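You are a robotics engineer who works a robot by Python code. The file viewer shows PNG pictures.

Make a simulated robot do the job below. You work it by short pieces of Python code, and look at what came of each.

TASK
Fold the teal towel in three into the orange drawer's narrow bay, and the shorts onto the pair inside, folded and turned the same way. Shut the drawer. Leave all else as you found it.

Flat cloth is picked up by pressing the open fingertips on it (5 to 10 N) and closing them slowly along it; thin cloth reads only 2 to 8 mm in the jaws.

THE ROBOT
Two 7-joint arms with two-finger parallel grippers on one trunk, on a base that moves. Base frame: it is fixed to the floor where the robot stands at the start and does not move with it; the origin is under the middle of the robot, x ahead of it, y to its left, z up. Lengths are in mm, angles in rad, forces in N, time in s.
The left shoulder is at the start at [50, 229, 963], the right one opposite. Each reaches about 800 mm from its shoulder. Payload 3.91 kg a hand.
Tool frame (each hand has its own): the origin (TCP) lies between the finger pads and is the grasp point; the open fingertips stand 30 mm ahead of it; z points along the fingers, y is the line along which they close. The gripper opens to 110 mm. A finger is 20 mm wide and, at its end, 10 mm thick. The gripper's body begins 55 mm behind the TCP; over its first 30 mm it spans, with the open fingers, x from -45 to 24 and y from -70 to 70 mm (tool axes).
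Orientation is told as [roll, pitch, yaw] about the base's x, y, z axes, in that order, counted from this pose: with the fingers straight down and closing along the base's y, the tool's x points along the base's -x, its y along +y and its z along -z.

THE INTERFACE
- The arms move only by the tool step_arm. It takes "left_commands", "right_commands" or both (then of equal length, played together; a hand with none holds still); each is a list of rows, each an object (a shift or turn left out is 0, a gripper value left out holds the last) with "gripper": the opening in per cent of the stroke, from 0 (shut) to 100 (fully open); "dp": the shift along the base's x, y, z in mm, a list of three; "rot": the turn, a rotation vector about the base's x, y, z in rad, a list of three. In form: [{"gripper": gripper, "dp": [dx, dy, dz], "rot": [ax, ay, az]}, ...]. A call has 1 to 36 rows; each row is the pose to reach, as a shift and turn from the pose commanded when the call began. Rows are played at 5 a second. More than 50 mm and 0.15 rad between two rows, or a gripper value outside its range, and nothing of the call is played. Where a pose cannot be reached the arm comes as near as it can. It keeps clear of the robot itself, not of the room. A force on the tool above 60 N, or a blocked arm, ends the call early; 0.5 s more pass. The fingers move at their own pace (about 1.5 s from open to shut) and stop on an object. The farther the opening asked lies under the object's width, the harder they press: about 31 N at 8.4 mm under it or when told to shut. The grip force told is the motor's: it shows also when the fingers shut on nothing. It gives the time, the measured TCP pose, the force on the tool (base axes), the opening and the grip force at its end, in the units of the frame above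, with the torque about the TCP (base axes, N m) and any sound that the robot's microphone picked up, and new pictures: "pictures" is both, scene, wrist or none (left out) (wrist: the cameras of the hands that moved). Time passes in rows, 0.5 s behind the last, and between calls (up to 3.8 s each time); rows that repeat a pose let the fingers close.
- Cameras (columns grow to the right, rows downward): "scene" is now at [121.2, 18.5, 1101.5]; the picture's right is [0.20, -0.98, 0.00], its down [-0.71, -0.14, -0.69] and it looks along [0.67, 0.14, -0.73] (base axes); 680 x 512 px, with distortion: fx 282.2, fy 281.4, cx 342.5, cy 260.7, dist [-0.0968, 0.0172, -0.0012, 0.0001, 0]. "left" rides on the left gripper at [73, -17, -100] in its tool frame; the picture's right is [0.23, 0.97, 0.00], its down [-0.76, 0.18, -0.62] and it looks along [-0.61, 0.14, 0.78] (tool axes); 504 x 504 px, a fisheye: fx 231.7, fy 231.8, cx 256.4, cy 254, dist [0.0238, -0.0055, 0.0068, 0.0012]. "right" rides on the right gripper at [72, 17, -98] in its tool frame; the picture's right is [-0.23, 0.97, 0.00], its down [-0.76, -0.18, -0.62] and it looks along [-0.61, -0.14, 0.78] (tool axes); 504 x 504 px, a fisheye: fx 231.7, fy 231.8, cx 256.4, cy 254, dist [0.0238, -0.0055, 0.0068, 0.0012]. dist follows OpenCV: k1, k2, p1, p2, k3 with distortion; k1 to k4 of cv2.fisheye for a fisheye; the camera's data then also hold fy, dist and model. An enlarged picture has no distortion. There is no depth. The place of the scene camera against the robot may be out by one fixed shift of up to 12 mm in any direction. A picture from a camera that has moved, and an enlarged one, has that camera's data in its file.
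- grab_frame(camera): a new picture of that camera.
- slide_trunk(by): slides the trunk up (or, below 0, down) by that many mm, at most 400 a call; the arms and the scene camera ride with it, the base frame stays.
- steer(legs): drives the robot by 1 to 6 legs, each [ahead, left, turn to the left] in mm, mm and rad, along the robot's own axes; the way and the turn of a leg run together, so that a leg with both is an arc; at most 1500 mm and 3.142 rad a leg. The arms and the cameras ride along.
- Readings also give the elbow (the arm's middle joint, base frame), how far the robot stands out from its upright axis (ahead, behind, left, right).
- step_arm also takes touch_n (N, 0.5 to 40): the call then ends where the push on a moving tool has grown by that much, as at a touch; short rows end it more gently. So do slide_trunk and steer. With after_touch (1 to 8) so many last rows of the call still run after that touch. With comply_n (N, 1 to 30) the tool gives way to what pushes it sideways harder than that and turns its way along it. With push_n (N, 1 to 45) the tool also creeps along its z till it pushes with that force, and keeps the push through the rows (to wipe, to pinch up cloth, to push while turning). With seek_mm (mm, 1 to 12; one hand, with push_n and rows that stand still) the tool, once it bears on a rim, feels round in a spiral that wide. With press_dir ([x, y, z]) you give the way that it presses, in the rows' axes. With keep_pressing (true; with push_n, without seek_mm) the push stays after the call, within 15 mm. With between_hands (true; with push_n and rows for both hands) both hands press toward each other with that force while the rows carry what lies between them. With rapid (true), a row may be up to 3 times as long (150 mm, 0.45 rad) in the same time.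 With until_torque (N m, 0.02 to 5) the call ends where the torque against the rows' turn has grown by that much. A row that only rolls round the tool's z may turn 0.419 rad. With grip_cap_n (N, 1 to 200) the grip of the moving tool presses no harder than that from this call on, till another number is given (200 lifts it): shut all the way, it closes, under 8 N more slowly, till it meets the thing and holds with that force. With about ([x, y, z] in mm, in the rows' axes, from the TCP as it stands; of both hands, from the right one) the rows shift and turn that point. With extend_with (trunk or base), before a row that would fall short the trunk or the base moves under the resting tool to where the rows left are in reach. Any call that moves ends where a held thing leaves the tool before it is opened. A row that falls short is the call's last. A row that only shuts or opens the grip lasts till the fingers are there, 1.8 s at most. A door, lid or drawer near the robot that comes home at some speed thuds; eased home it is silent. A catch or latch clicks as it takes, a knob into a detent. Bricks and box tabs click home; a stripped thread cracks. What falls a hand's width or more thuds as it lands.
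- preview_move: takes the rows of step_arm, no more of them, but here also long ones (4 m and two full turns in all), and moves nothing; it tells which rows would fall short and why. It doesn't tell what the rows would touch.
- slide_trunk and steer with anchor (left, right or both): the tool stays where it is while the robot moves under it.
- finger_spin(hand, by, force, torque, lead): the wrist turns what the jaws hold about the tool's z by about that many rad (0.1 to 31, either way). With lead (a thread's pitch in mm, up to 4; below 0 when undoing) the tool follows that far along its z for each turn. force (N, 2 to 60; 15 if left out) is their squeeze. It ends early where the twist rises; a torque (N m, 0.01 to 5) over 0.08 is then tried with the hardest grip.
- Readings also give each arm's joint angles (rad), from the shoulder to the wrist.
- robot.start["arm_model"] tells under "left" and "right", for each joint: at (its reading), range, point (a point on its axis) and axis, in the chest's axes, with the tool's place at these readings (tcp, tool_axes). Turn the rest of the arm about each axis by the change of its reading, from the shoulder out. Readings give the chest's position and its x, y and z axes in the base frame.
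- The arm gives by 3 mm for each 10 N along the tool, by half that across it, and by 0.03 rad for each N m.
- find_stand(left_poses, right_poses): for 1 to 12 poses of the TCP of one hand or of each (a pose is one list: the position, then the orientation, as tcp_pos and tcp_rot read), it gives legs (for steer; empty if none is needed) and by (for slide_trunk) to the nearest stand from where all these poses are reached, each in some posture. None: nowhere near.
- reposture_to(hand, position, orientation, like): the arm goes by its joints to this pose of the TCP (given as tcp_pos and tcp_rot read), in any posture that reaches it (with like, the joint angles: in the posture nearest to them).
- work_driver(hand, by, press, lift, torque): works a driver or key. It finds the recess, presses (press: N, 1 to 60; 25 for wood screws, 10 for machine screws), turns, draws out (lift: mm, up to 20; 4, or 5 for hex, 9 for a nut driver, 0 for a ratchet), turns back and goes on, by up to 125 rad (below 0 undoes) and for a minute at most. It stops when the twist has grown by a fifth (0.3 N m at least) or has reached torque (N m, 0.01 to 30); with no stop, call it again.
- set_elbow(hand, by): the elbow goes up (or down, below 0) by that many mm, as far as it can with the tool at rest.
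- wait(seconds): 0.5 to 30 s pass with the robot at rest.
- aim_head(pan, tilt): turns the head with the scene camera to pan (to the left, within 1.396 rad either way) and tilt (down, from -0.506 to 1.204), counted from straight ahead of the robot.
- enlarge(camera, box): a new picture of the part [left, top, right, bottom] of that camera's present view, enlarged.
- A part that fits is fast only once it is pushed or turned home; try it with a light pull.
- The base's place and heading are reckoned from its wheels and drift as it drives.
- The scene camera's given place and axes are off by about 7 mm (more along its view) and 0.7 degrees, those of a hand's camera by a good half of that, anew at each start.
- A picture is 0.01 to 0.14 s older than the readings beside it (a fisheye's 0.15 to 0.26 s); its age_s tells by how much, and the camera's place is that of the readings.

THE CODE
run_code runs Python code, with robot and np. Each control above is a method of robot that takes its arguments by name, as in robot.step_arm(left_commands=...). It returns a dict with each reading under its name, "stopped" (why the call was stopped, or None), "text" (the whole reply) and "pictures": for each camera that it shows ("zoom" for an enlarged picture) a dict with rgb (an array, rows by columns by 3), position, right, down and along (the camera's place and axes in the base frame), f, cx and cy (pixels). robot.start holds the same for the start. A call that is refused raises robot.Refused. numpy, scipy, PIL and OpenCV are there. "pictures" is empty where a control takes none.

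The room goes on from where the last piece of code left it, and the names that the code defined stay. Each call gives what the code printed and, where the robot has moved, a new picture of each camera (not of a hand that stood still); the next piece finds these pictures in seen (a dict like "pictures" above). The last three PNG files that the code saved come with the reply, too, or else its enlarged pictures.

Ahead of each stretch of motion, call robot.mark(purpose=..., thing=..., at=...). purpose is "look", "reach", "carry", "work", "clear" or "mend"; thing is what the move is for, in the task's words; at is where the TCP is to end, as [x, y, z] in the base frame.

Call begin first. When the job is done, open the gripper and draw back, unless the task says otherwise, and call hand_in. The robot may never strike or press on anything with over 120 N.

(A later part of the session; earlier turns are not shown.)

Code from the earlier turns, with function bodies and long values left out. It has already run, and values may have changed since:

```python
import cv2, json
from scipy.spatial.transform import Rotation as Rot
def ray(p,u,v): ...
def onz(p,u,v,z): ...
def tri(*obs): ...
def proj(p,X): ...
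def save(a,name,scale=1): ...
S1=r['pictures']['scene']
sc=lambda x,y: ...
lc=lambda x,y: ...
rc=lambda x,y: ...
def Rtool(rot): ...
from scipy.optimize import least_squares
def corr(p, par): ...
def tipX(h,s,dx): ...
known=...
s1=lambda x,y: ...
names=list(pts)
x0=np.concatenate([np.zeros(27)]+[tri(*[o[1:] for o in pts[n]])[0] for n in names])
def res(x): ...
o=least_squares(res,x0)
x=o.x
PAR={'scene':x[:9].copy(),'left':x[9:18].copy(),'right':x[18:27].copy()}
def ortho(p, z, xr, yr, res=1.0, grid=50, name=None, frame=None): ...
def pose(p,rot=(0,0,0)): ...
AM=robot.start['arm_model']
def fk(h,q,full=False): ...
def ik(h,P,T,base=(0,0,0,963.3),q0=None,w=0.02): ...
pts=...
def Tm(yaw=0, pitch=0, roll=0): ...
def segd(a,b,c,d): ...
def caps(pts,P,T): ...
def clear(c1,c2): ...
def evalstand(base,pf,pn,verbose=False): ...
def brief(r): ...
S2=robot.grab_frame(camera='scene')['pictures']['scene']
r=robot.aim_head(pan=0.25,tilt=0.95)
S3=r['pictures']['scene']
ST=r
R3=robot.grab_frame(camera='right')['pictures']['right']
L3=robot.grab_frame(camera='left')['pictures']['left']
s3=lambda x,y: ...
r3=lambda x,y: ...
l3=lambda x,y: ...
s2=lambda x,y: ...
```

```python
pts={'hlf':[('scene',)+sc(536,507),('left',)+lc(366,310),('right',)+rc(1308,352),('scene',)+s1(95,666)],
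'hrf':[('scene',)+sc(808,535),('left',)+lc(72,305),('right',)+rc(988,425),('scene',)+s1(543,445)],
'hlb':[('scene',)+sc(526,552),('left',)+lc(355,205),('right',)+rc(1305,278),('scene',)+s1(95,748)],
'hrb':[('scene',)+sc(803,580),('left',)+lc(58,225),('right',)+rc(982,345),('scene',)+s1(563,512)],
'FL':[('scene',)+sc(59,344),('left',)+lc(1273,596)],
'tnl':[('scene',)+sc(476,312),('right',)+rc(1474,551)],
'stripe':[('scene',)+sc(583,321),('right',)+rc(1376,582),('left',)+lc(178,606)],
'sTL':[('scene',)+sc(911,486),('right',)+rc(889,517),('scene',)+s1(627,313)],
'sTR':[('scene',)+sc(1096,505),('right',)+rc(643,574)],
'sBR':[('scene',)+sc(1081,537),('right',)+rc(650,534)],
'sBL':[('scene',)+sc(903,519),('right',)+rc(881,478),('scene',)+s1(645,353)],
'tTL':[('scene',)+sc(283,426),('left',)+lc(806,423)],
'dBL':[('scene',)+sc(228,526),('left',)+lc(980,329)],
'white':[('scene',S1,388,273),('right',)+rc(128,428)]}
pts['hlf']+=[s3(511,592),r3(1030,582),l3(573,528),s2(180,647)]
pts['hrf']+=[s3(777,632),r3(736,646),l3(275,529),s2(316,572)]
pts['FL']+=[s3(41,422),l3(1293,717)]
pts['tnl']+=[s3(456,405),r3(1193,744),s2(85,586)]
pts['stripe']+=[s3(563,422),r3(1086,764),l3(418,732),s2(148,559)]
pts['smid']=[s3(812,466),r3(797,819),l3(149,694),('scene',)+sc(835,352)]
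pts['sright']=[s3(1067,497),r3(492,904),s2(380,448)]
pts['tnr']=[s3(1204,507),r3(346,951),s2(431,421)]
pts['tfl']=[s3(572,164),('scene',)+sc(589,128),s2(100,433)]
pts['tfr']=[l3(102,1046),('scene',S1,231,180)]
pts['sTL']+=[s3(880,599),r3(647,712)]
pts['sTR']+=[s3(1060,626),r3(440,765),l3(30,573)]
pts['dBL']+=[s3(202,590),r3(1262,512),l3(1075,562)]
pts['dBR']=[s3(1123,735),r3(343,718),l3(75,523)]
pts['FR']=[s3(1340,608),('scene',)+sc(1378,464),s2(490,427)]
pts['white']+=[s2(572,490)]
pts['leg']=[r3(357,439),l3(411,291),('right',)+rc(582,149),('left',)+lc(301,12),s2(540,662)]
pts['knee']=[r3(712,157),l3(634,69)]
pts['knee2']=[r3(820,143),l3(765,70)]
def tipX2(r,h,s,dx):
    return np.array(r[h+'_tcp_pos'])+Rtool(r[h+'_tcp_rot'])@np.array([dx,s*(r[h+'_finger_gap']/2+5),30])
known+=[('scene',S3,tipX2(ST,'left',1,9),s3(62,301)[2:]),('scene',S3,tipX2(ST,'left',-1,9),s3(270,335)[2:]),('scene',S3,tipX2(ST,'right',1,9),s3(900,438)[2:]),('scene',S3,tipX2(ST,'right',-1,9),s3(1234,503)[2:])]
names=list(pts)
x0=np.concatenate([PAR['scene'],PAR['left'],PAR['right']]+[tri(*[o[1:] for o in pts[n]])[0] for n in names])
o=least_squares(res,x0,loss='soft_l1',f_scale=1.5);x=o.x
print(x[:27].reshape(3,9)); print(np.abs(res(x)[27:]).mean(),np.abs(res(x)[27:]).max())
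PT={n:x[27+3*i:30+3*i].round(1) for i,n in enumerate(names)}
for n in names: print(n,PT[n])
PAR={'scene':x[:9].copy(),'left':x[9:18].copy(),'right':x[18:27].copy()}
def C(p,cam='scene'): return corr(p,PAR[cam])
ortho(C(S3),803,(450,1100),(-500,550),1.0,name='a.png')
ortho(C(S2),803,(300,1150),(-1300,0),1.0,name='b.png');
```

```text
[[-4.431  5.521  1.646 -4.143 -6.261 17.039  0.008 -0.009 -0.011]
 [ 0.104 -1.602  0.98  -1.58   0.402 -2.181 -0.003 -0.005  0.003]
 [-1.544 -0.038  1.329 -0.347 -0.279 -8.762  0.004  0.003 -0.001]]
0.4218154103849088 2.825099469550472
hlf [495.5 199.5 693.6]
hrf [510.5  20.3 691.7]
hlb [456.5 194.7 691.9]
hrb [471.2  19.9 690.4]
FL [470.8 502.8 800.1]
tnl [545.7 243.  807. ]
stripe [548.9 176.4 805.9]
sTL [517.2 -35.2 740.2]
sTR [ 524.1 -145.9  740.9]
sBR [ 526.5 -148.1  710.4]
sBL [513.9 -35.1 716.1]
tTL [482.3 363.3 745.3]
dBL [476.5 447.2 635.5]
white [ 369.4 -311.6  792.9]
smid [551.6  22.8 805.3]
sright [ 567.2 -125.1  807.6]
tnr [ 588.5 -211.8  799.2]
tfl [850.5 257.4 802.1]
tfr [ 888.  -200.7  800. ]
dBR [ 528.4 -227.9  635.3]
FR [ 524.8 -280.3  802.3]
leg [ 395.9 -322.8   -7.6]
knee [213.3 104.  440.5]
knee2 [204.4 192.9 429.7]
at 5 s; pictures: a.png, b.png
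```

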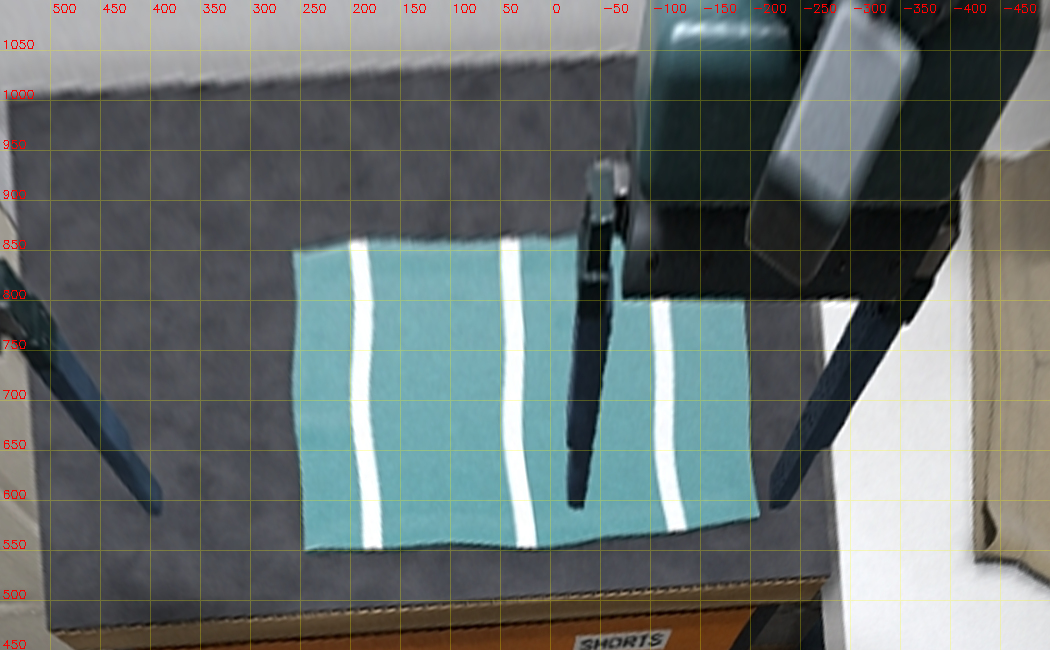

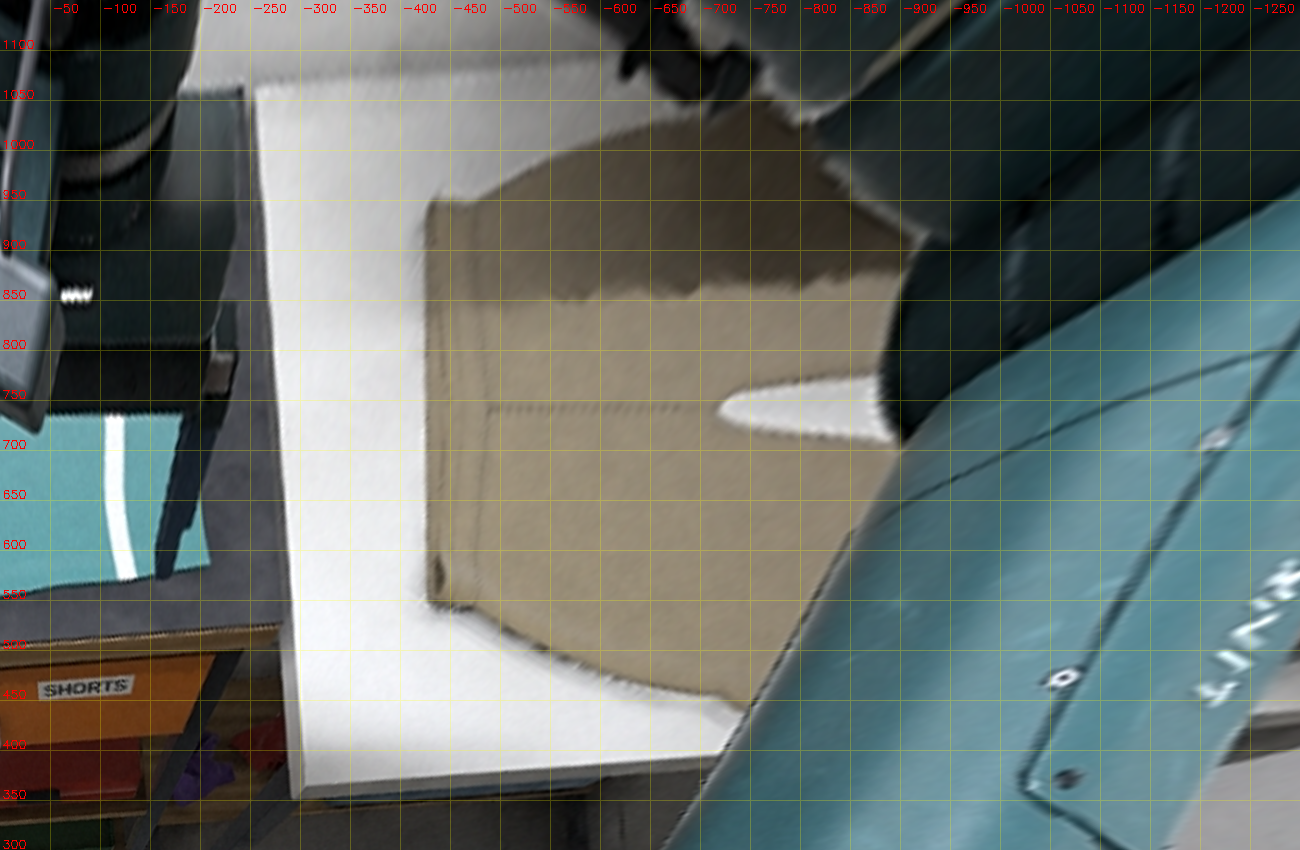

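```python
print('mid shelf corner',tri(*[(C(o[1],o[0]),o[2],o[3]) for o in (s3(293,740),r3(1087,455),l3(1015,495))]))
print('low shelf corner',tri(*[(C(o[1],o[0]),o[2],o[3]) for o in (r3(968,419),l3(988,452),s2(-1,-1))[:2]]))
BA=0.072
def evalp(base,far,near,zs,pf,pn):
    ql=AM['left']['at'];qr=AM['right']['at']
    for f_,n_,z in zip(far,near,zs):
        Tl=Tm(BA,pf);Tr=Tm(BA,pn)
        Pl=np.array([*f_,z])-30*Tl[:,2];Pr=np.array([*n_,z])-30*Tr[:,2]
        ql,el,_,pl=ik('left',Pl,Tl,base,ql);qr,er,_,pr=ik('right',Pr,Tr,base,qr)
        print('   ',el,er,round(np.linalg.norm(pl[5]-pl[1])),round(np.linalg.norm(pr[5]-pr[1])),round(clear(caps(pl,Pl,Tl),caps(pr,Pr,Tr))),ql.round(2),qr.round(2))
for base,pf,pn in [((215,0,-0.4,1104),.25,.1),((210,10,-0.45,1104),.25,.1),((220,0,-0.3,1104),.25,.1)]:
    print(base);evalp(base,[(845,-172),(835,-50),(825,75)],[(622,-178),(612,-55),(600,70)],[803,890,812],pf,pn)
for base,pf,pn in [((205,130,-0.4,1104),.25,.1),((200,140,-0.45,1104),.25,.1),((212,130,-0.3,1104),.25,.1)]:
    print(base);evalp(base,[(812,226),(822,100),(830,-35)],[(590,219),(600,90),(607,-40)],[803,890,812],pf,pn)
```

```text
mid shelf corner (array([489.5, 450.4, 379.2]), [0.8, 0.3, 0.7])
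low shelf corner (array([492.5, 456. , 101. ]), [1.9, 1.9])
(215, 0, -0.4, 1104)
    0.0 0.0 580 439 52 [ 1.39  0.09 -1.52  0.77 -1.95  1.37 -1.95] [ 1.46  0.3  -1.7   1.67 -1.77  1.36 -2.22]
    0.0 0.0 495 453 52 [ 1.5   0.56 -1.46  1.38 -1.88  1.56 -1.86] [ 1.6  -0.01 -1.58  1.6  -1.64  1.52 -2.  ]
    0.0 1.0 444 508 54 [ 1.35  0.92 -1.52  1.65 -1.95  1.37 -1.91] [ 1.29 -0.37 -1.57  1.31 -1.94  1.56 -1.94]
(210, 10, -0.45, 1104)
    0.0 0.0 579 454 52 [ 1.39  0.13 -1.51  0.79 -1.96  1.38 -1.93] [ 1.47  0.25 -1.7   1.6  -1.75  1.35 -2.29]
    0.0 0.0 493 464 52 [ 1.5   0.6  -1.46  1.4  -1.88  1.57 -1.84] [ 1.6  -0.05 -1.58  1.55 -1.63  1.51 -2.06]
    0.0 5.4 441 507 54 [ 1.35  0.97 -1.51  1.66 -1.95  1.37 -1.89] [ 1.29 -0.37 -1.57  1.31 -1.94  1.54 -1.98]
(220, 0, -0.3, 1104)
    0.0 0.0 599 412 52 [ 1.41 -0.13 -1.55  0.53 -1.91  1.33 -2.07] [ 1.46  0.45 -1.7   1.79 -1.79  1.37 -2.13]
    0.0 0.0 515 428 52 [ 1.53  0.4  -1.5   1.27 -1.86  1.53 -1.9 ] [ 1.6   0.12 -1.58  1.72 -1.64  1.53 -1.91]
    0.0 0.0 462 489 54 [ 1.39  0.77 -1.55  1.56 -1.94  1.37 -1.93] [ 1.46 -0.27 -1.7   1.42 -1.76  1.43 -1.8 ]
(205, 130, -0.4, 1104)
    0.0 10.3 438 506 51 [ 1.25  0.98 -1.42  1.68 -1.99  1.38 -1.95] [ 1.25 -0.37 -1.57  1.32 -1.98  1.53 -1.93]
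    0.0 0.0 483 457 51 [ 1.45  0.62 -1.38  1.45 -1.93  1.6  -1.87] [ 1.41 -0.06 -1.4   1.58 -1.82  1.71 -2.01]
    0.0 0.0 571 434 52 [ 1.38  0.13 -1.46  0.86 -2.01  1.42 -1.92] [ 1.29  0.3  -1.47  1.7  -1.91  1.55 -2.23]
(200, 140, -0.45, 1104)
    0.0 14.6 435 505 51 [ 1.25  1.03 -1.42  1.69 -1.99  1.38 -1.92] [ 1.25 -0.37 -1.57  1.33 -1.99  1.5  -1.97]
    0.0 0.0 481 467 51 [ 1.45  0.66 -1.38  1.46 -1.92  1.6  -1.85] [ 1.41 -0.1  -1.4   1.53 -1.82  1.7  -2.07]
    0.0 0.0 569 448 52 [ 1.38  0.18 -1.45  0.88 -2.01  1.43 -1.9 ] [ 1.3   0.25 -1.48  1.63 -1.91  1.54 -2.3 ]
(212, 130, -0.3, 1104)
    0.0 0.0 453 501 51 [ 1.27  0.83 -1.42  1.6  -2.01  1.4  -1.97] [ 1.46 -0.34 -1.74  1.35 -1.75  1.4  -1.79]
    0.0 0.0 500 431 51 [ 1.46  0.46 -1.39  1.35 -1.94  1.59 -1.91] [ 1.62  0.07 -1.6   1.71 -1.63  1.51 -1.88]
    0.0 0.0 588 405 52 [ 1.39 -0.06 -1.46  0.68 -2.01  1.4  -2.01] [ 1.51  0.44 -1.73  1.83 -1.76  1.36 -2.09]
at 5 s; pictures: none, as the robot has not moved
```

```python
def leg_to(cur,tgt):
    x,y,a=cur;X,Y,A=tgt;th=A-a
    d=Rot.from_euler('z',-(a+th/2)).apply([X-x,Y-y,0])
    s=np.sinc(th/2/np.pi)
    return [float(d[0]/s),float(d[1]/s),float(th)]
lg=leg_to(ST['robot x, y, heading'],(218,5,-0.37));print(lg)
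robot.mark(purpose='reach',thing='teal towel',at=[773,165,955])
r=robot.steer(legs=[lg]);brief(r);ST=r
S4=r['pictures']['scene']
R4=robot.grab_frame(camera='right')['pictures']['right']
L4=robot.grab_frame(camera='left')['pictures']['left']
ortho(C(S4),803,(450,1000),(-350,350),0.8,name='a.png')
ortho(C(R4,'right'),803,(450,1000),(-350,350),0.8,name='b.png')
ortho(C(L4,'left'),803,(450,1000),(-350,350),0.8,name='c.png');
```

```text
[215.85937958328518, 45.2631934914829, -0.364]
stopped: None
  t 7.3
  left_tcp_pos [766.9, 181.9, 955.7]
  left_tcp_rot [0.0, -0.002, -0.34]
  left_contact_force [0.0, 0.0, 0.0]
  left_finger_gap 110.0
  left_grip_force 0.0
  left_joint angles [1.484, 1.119, -1.326, 1.721, -1.585, 1.74, -2.538]
  left_elbow [577.0, 410.1, 1094.7]
  right_tcp_pos [582.7, -190.2, 1001.1]
  right_tcp_rot [-0.002, -0.004, -0.342]
  right_contact_force [0.1, -0.2, 0.2]
  right_finger_gap 110.0
  right_grip_force 0.0
  right_joint angles [1.716, 0.459, -1.463, 1.812, -1.405, 1.709, -1.777]
  right_elbow [411.1, -432.1, 1147.2]
  robot x, y, heading [216.5, 8.9, -0.344]
  chest position [216.1, 9.0, 1103.9]
at 7 s; pictures: scene, right, left, a.png, b.png, c.png
```

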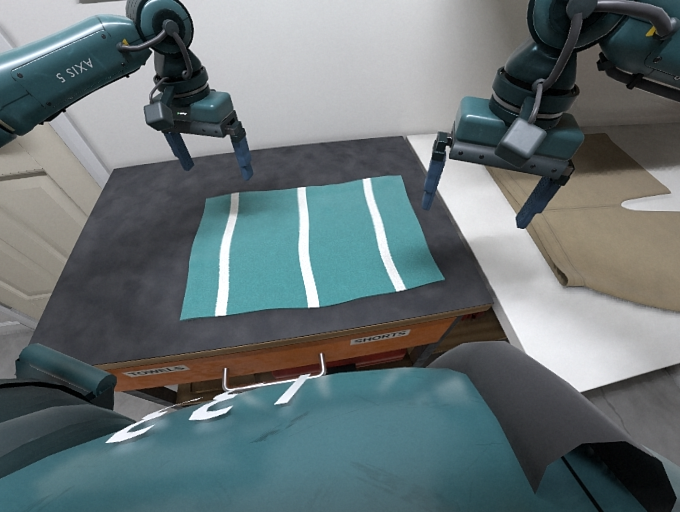

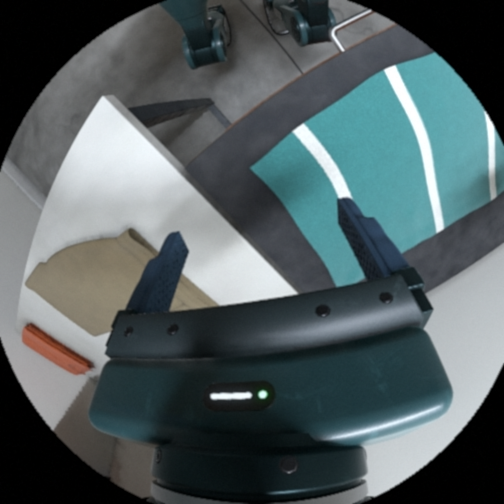

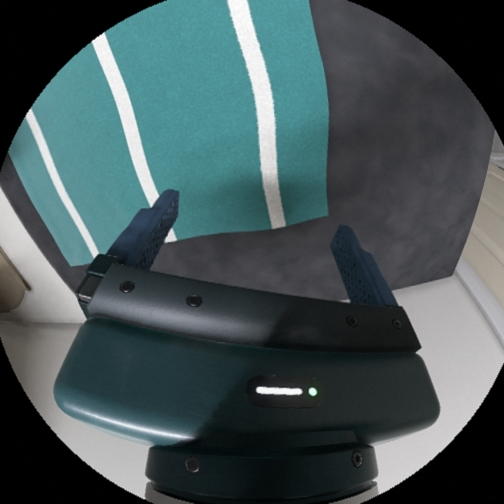

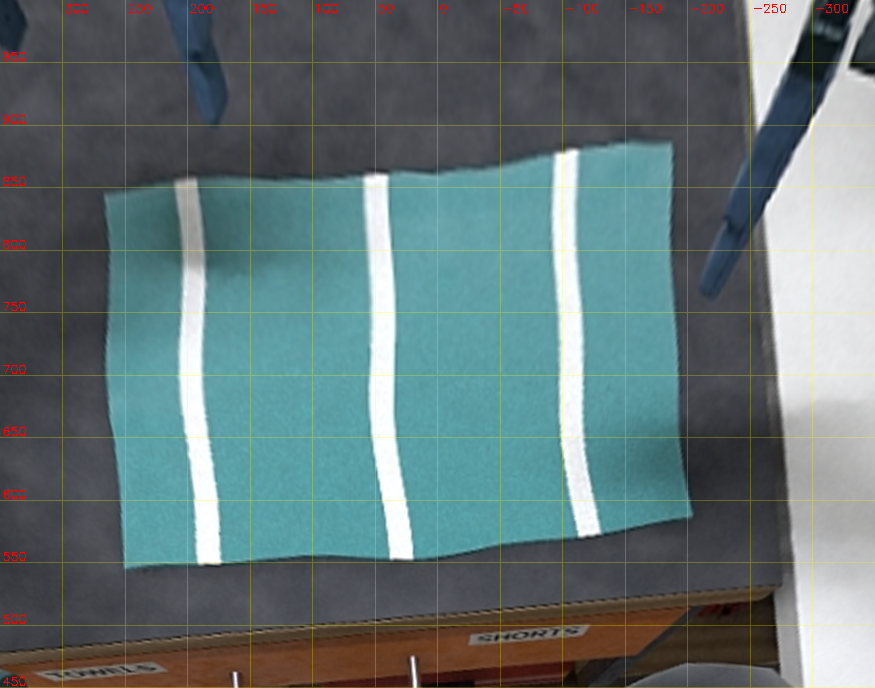

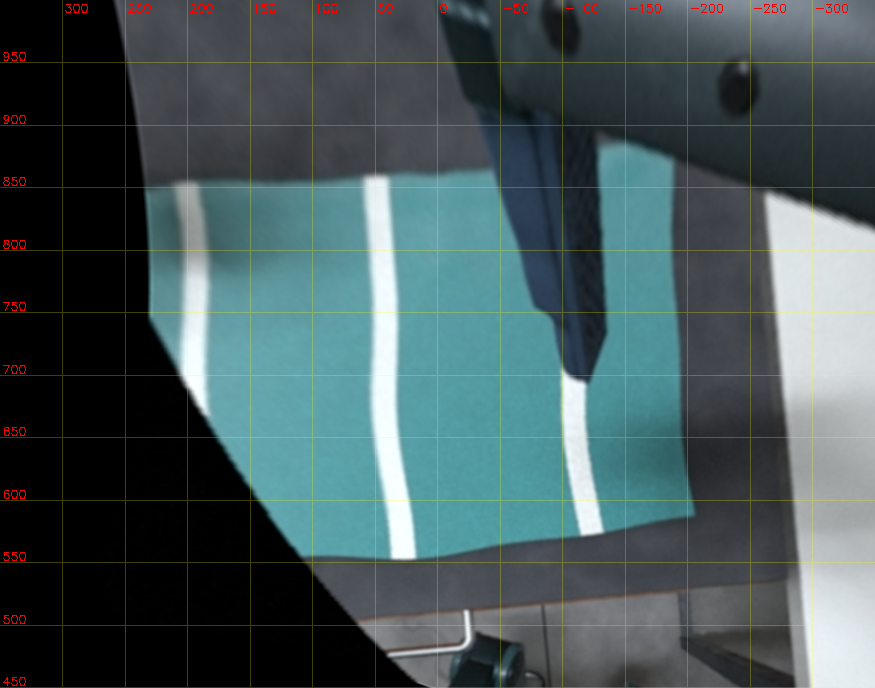

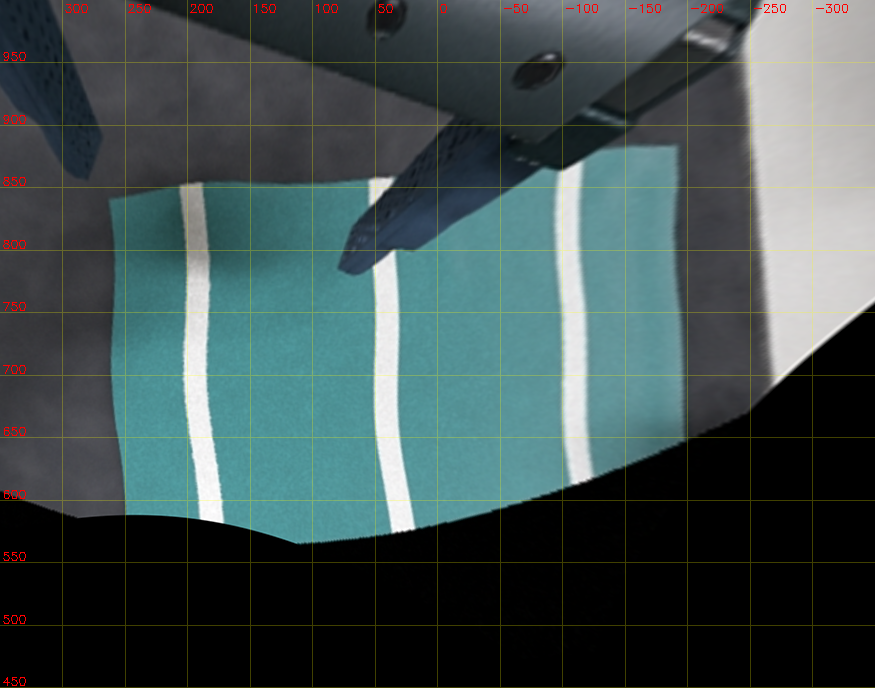

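```python
from scipy.interpolate import PchipInterpolator
from scipy.spatial.transform import Slerp
def cur(h): return np.array(ST[h+'_tcp_pos']),Rtool(ST[h+'_tcp_rot']),min(100,ST[h+'_finger_gap']/1.1)
def tip(p,T): return np.array(p,float)-30*T[:,2]
def mkpath(h,wps):
    P0,T0,g0=cur(h)
    Ps=[P0];Ts=[T0];gs=[g0]
    for w in wps:
        Ps.append(np.array(w[0],float));Ts.append(Ts[-1] if len(w)<2 or w[1] is None else w[1]);gs.append(gs[-1] if len(w)<3 or w[2] is None else w[2])
    useg=any(len(w)>2 and w[2] is not None for w in wps)
    return np.array(Ps),Ts,np.array(gs),useg
def rows_for(paths,step=35,rstep=0.10,n=None,ease=0.6,hold=0):
    D={h:mkpath(h,w) for h,w in paths.items()}
    m=len(next(iter(D.values()))[0]); seg=np.zeros(m-1)
    for h,(Ps,Ts,gs,ug) in D.items():
        for i in range(m-1):
            seg[i]=max(seg[i],np.linalg.norm(Ps[i+1]-Ps[i])/step,np.linalg.norm(Rot.from_matrix(Ts[i+1]@Ts[i].T).as_rotvec())/rstep,abs(gs[i+1]-gs[i])/14,1e-3)
    s=np.concatenate([[0],np.cumsum(seg)]);N=n or max(2,int(np.ceil(s[-1]*1.1)))
    while True:
        u=np.arange(1,N+1)/N;u=((1-ease)*u+ease*(3*u**2-2*u**3))*s[-1];u=np.clip(u,0,s[-1]);out={};ok=True
        for h,(Ps,Ts,gs,ug) in D.items():
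            P=PchipInterpolator(s,Ps)(u)-Ps[0];Rr=Slerp(s,Rot.from_matrix([T@Ts[0].T for T in Ts]))(u);g=np.interp(u,s,gs)
            dP=np.linalg.norm(np.diff(np.vstack([[0,0,0],P]),axis=0),axis=1).max()
            RR=Rot.concatenate([Rot.identity(),Rr]);dR=(RR[1:]*RR[:-1].inv()).magnitude().max()
            if dP>48.5 or dR>0.145: ok=False
            rv=Rr.as_rotvec()
            rows=[dict(dp=P[i].round(2).tolist(),rot=rv[i].round(4).tolist(),**({'gripper':float(round(g[i],1))} if ug else {})) for i in range(N)]
            out[h+'_commands']=rows+[dict(rows[-1]) for _ in range(hold)]
        if ok: return out
        N+=1
def prev(paths,**k):
    rw=rows_for(paths,**k);n=len(next(iter(rw.values())))
    if n>36:
        idx=np.unique(np.linspace(0,n-1,36).round().astype(int));rw={a:[b[i] for i in idx] for a,b in rw.items()}
    print(n,'rows:',robot.preview_move(**rw)['text'])
def go(paths,opts={},quiet=False,**k):
    global ST
    rw=rows_for(paths,**k);r=robot.step_arm(**rw,**opts);ST=r
    if not quiet: print(len(next(iter(rw.values()))),'rows');brief(r)
    return r
TL=Tm(BA,0.3);TR=Tm(BA,0.1)
G=48/1.1
appr={'left':[(tip((828,-20,895),TL),Tm(-0.05,0.2),70),(tip((842,-150,835),TL),TL,G),(tip((843,-153,815),TL),TL,G)],
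      'right':[(tip((600,-175,905),TR),Tm(-0.05,0.05),70),(tip((623,-161,835),TR),TR,G),(tip((625,-161,815),TR),TR,G)]}
prev(appr)
fold={'left':[(tip((843,-130,803),TL),TL),(tip((837,-40,885),TL),TL),(tip((828,75,812),TL),TL)],
      'right':[(tip((624,-138,803),TR),TR),(tip((617,-45,885),TR),TR),(tip((609,65,812),TR),TR)]}
prev({h:appr[h]+fold[h] for h in appr})
```

```text
12 rows: every row is in reach
21 rows: every row is in reach
at 7 s; pictures: scene
```

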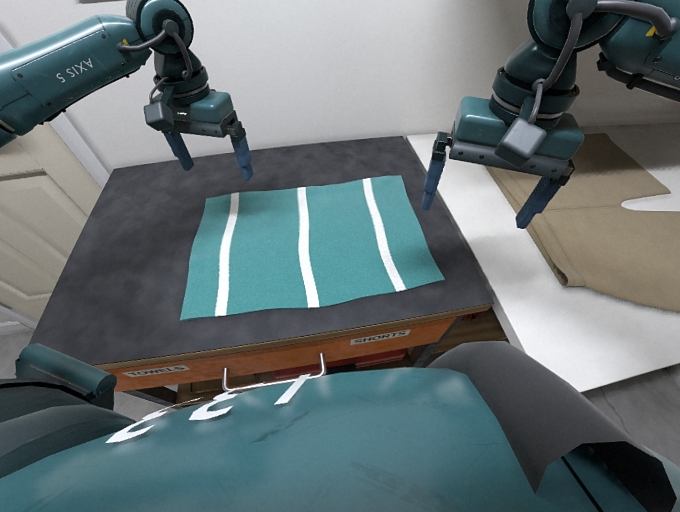

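```python
robot.mark(purpose='reach',thing='teal towel',at=appr['left'][-1][0].round().tolist())
r=go(appr,dict(pictures='both'),n=15)
L5=r['pictures']['left'];R5=r['pictures']['right'];S5=r['pictures']['scene']
def marks(p,cam,X,name=None,box=None,sc_=3):
    im=cv2.resize(p['rgb'],None,fx=sc_,fy=sc_,interpolation=cv2.INTER_CUBIC)
    for u,v in proj(C(p,cam),X): cv2.circle(im,(int((u+.5)*sc_),int((v+.5)*sc_)),3,(255,0,0),-1)
    if box: im=im[box[1]*sc_:box[3]*sc_,box[0]*sc_:box[2]*sc_]
    if name: save(im,name)
    return im
ortho(C(L5,'left'),803,(720,920),(-260,-60),0.3,grid=10,name='a.png')
ortho(C(R5,'right'),803,(520,720),(-260,-60),0.3,grid=10,name='b.png');
```

```text
15 rows
stopped: None
  t 10.8
  left_tcp_pos [834.3, -153.5, 844.1]
  left_tcp_rot [0.002, -0.3, 0.071]
  left_contact_force [-0.1, 0.1, 0.2]
  left_finger_gap 47.6
  left_grip_force 0.1
  left_joint angles [1.396, 0.061, -1.503, 0.829, -2.021, 1.389, -1.916]
  left_elbow [628.9, 102.0, 1051.1]
  right_tcp_pos [621.8, -160.6, 844.6]
  right_tcp_rot [-0.003, -0.1, 0.068]
  right_contact_force [0.0, -0.3, 0.3]
  right_finger_gap 47.6
  right_grip_force 0.0
  right_joint angles [1.452, 0.353, -1.651, 1.723, -1.785, 1.415, -2.166]
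  right_elbow [432.9, -407.1, 1066.8]
  robot x, y, heading [217.5, 8.8, -0.35]
  chest position [216.6, 9.1, 1103.9]
  > left joints allow a turn about the tool's z of: [1.047, -5.061]
  > right joints allow a turn about the tool's z of: [5.411, -0.698]
at 11 s; pictures: scene, right, left, a.png, b.png
```

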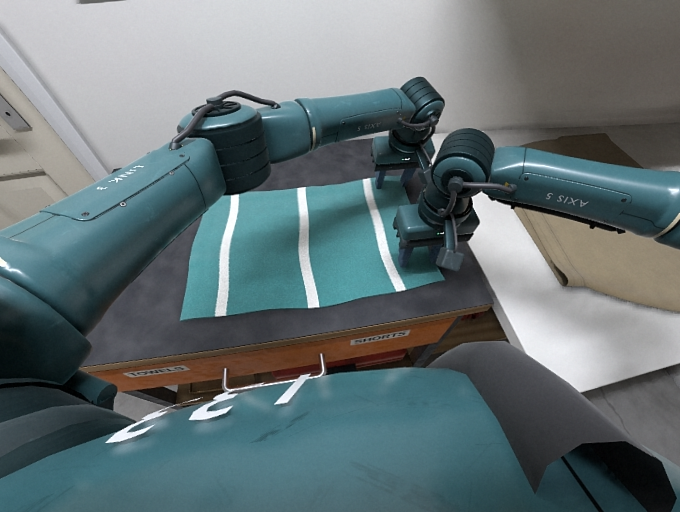

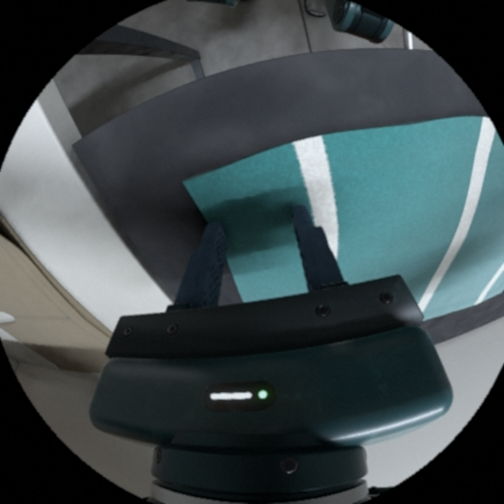

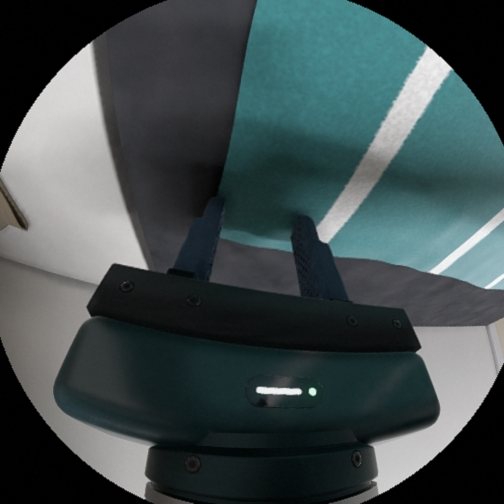

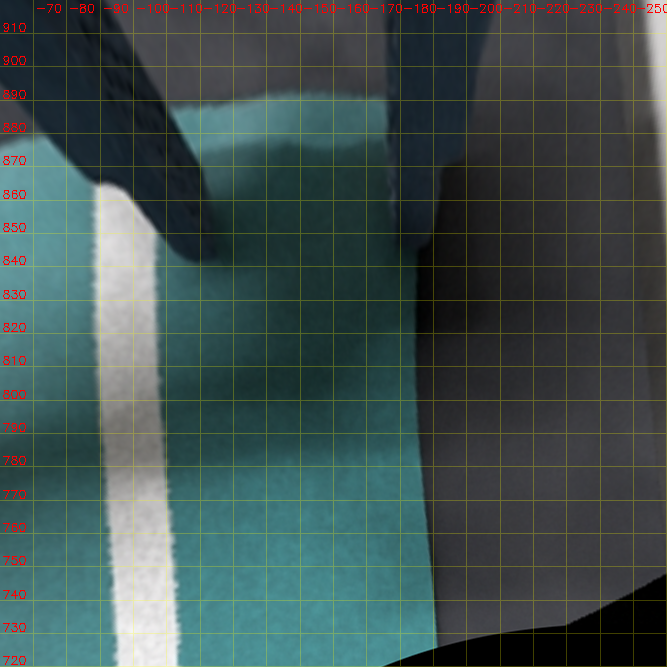

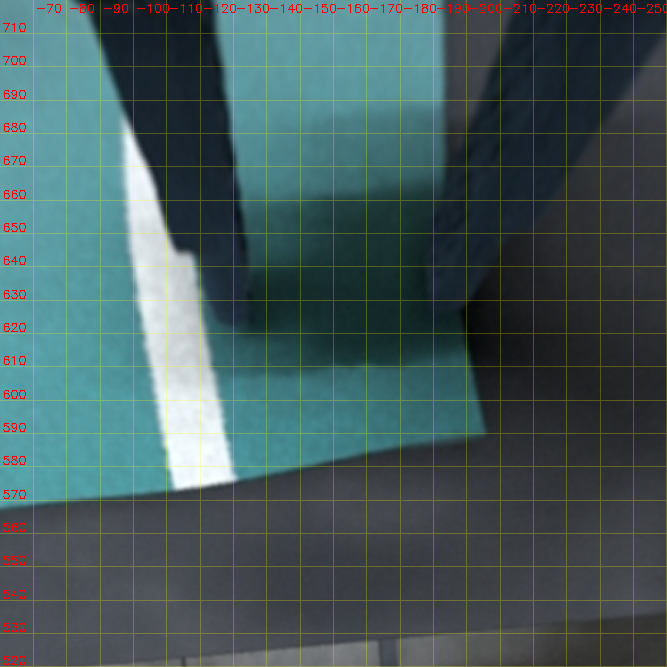

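```python
robot.mark(purpose='reach',thing='teal towel',at=[836,-150,834])
rl=[dict(dp=[0,2,-3]),dict(dp=[0,3.5,-5])]+[dict(dp=[0,3.5,-5])]*4
rr=[dict(dp=[0,0,-3]),dict(dp=[0,0,-5])]+[dict(dp=[0,0,-5])]*4
r=robot.step_arm(left_commands=rl,right_commands=rr,push_n=7,pictures='wrist');ST=r;brief(r)
```

```text
stopped: None
  t 12.2
  left_tcp_pos [835.1, -151.9, 838.7]
  left_tcp_rot [-0.003, -0.302, 0.071]
  left_contact_force [-1.1, -2.7, 7.2]
  left_finger_gap 47.6
  left_grip_force 0.0
  left_joint angles [1.388, 0.066, -1.506, 0.826, -2.023, 1.374, -1.92]
  left_elbow [628.9, 102.9, 1048.0]
  right_tcp_pos [622.6, -161.1, 834.9]
  right_tcp_rot [-0.003, -0.1, 0.068]
  right_contact_force [-1.8, -0.8, 7.2]
  right_finger_gap 47.6
  right_grip_force 0.1
  right_joint angles [1.435, 0.349, -1.662, 1.707, -1.799, 1.4, -2.173]
  right_elbow [432.9, -405.8, 1061.0]
  robot x, y, heading [217.5, 8.7, -0.35]
  chest position [215.4, 9.1, 1103.8]
  > left_mean force: [-1.17, -2.55, 7.7]
  > right_mean force: [-1.54, -0.9, 6.85]
  > left joints allow a turn about the tool's z of: [1.047, -5.061]
  > right joints allow a turn about the tool's z of: [5.585, -0.873]
at 12 s; pictures: scene, right, left
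```

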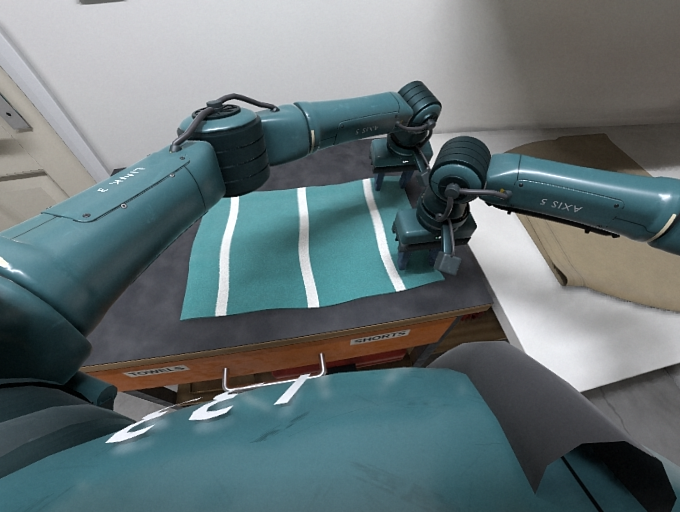

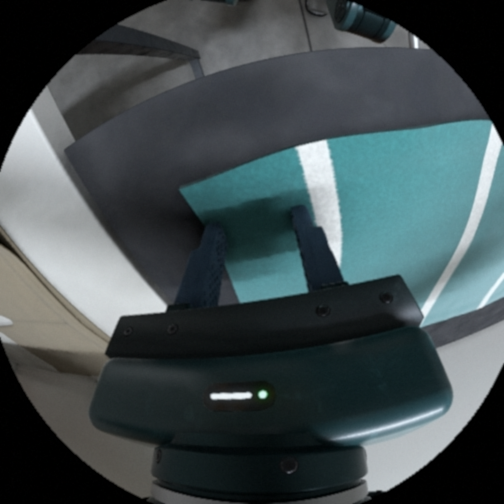

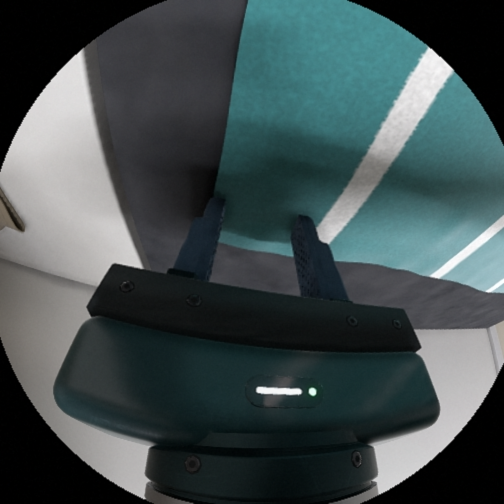

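```python
def close_rows(g0,d,n=10,comp=1.0):
    d=np.array(d,float);rows=[]
    for i in range(1,n+1):
        f=i/n;rows.append(dict(gripper=round(g0/1.1*(1-f),1),dp=(d*comp*min(f*g0,g0-4)/2).round(2).tolist()))
    return rows+[dict(rows[-1])]*2
ey=np.array([-np.sin(BA),np.cos(BA),0]);ex=np.array([np.cos(BA),np.sin(BA),0])
robot.mark(purpose='work',thing='teal towel',at=[834,-130,838])
r=robot.step_arm(left_commands=close_rows(47.6,ey),right_commands=close_rows(47.6,ey),push_n=7,pictures='both');ST=r;brief(r)
save(r['pictures']['left']['rgb'][100:330,140:400],'a.png',3.5)
save(r['pictures']['right']['rgb'][100:330,140:400],'b.png',3.5)
```

```text
stopped: None
  t 19.6
  left_tcp_pos [833.2, -131.8, 838.6]
  left_tcp_rot [-0.007, -0.302, 0.07]
  left_contact_force [-1.0, -5.3, 6.4]
  left_finger_gap 7.3
  left_grip_force 6.3
  left_joint angles [1.384, 0.157, -1.51, 0.958, -2.025, 1.382, -1.885]
  left_elbow [636.9, 131.0, 1047.0]
  right_tcp_pos [621.5, -141.3, 834.9]
  right_tcp_rot [-0.011, -0.101, 0.07]
  right_contact_force [0.5, -5.8, 6.8]
  right_finger_gap 5.2
  right_grip_force 8.0
  right_joint angles [1.435, 0.295, -1.665, 1.698, -1.81, 1.412, -2.129]
  right_elbow [443.0, -392.0, 1061.1]
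  robot x, y, heading [217.5, 8.7, -0.35]
  chest position [215.7, 8.6, 1103.8]
  > left_mean force: [-1.06, -5.16, 6.99]
  > right_mean force: [0.56, -5.79, 6.83]
  > left joints allow a turn about the tool's z of: [1.047, -5.236]
  > right joints allow a turn about the tool's z of: [5.411, -0.873]
at 20 s; pictures: scene, right, left, a.png, b.png
```

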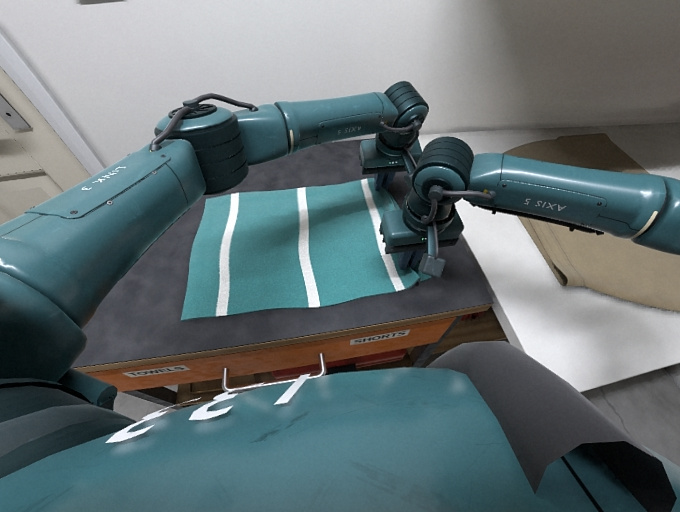

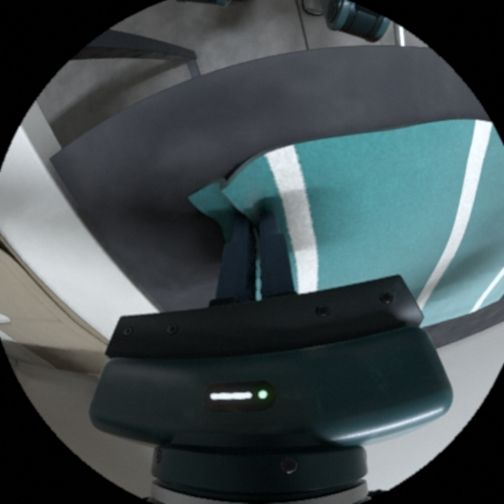

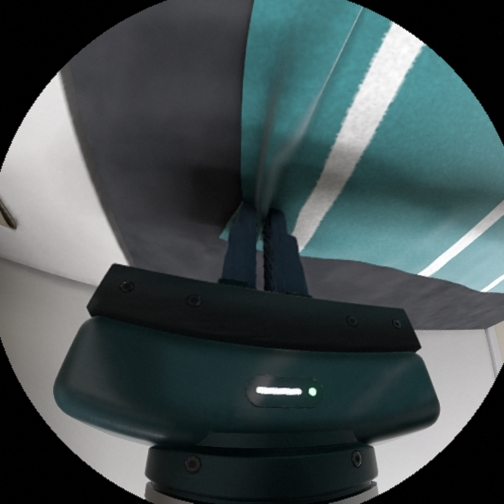

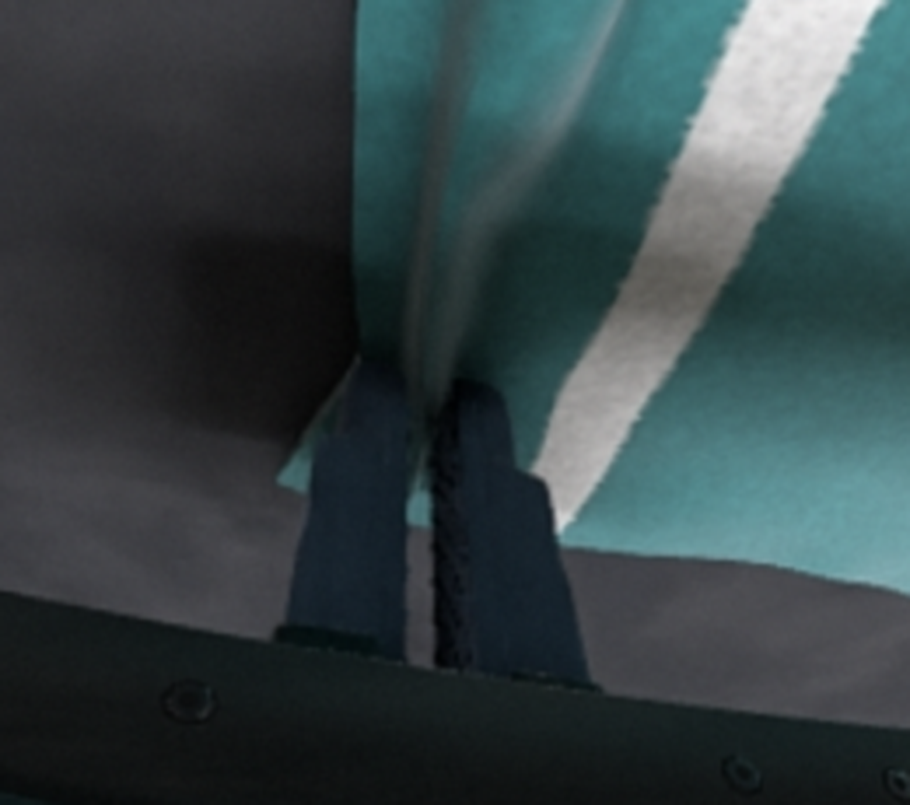

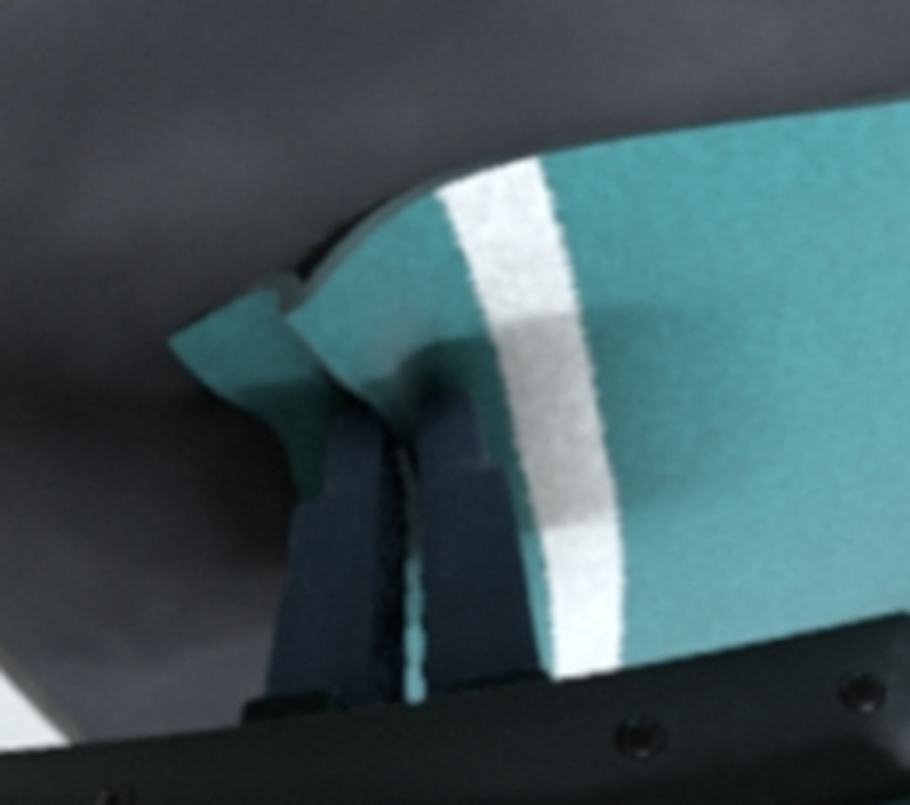

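```python
def arc(h,d,H,zend,T1=None,ts=(0.1,0.3,0.5,0.7,0.88,1.0),hs=(0.36,0.82,1.0,0.85,0.45,0.0),g=0):
    P0,T0,_=cur(h);t0=P0+30*T0[:,2];out=[]
    T1=T0 if T1 is None else T1
    sl=Slerp([0,1],Rot.from_matrix([T0,T1]))
    for t,hh in zip(ts,hs):
        T=sl(t).as_matrix();p=t0+np.array([d[0],d[1],0])*t;p[2]=t0[2]+(zend-t0[2])*t+H*hh
        out.append((tip(p,T),T))
    return out
TL2=Tm(BA,0.3,-0.3);TR2=Tm(BA,0.1,-0.25)
f1={'left':arc('left',(-16,178),66,821,TL2),'right':arc('right',(-16,171),66,817,TR2)}
prev(f1,n=18)
ext={'left':f1['left']+[(f1['left'][-1][0]+[-4,45,25],Tm(BA,.3,-.1))],'right':f1['right']+[(f1['right'][-1][0]+[-4,45,25],Tm(BA,.1,0))]}
prev(ext,n=24)
```

```text
18 rows: every row is in reach
24 rows: every row is in reach
at 20 s; pictures: scene
```

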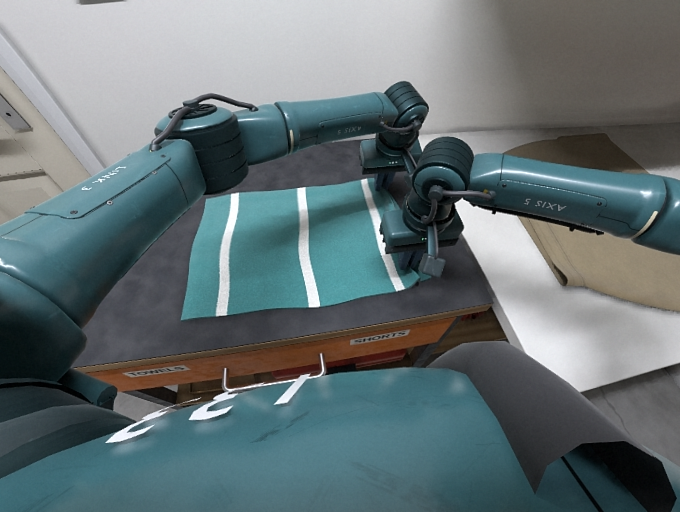

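```python
robot.mark(purpose='work',thing='teal towel',at=f1['left'][-1][0].round().tolist())
r=go(f1,dict(pictures='both'),n=18)
S6=r['pictures']['scene']
ortho(C(S6),808,(450,1000),(-350,350),0.8,name='a.png')
save(r['pictures']['left']['rgb'][20:330,60:460],'b.png',2.5)
save(r['pictures']['right']['rgb'][20:330,60:460],'c.png',2.5)
```

```text
18 rows
stopped: None
  t 23.5
  left_tcp_pos [818.2, 58.1, 845.9]
  left_tcp_rot [-0.307, -0.285, 0.161]
  left_contact_force [0.3, 0.1, 3.4]
  left_finger_gap 3.9
  left_grip_force 31.3
  left_joint angles [1.241, 0.923, -1.388, 1.679, -1.951, 1.131, -1.89]
  left_elbow [603.2, 363.2, 1041.8]
  right_tcp_pos [605.4, 38.5, 842.3]
  right_tcp_rot [-0.241, -0.092, 0.096]
  right_contact_force [0.8, -0.7, 1.0]
  right_finger_gap 4.9
  right_grip_force 7.3
  right_joint angles [1.485, -0.356, -1.751, 1.309, -1.775, 1.606, -1.887]
  right_elbow [494.1, -200.0, 1076.1]
  robot x, y, heading [217.5, 8.8, -0.35]
  chest position [216.6, 9.2, 1104.0]
  > left joints allow a turn about the tool's z of: [1.047, -5.585]
  > right joints allow a turn about the tool's z of: [5.061, -1.047]
at 24 s; pictures: scene, right, left, a.png, b.png, c.png
```

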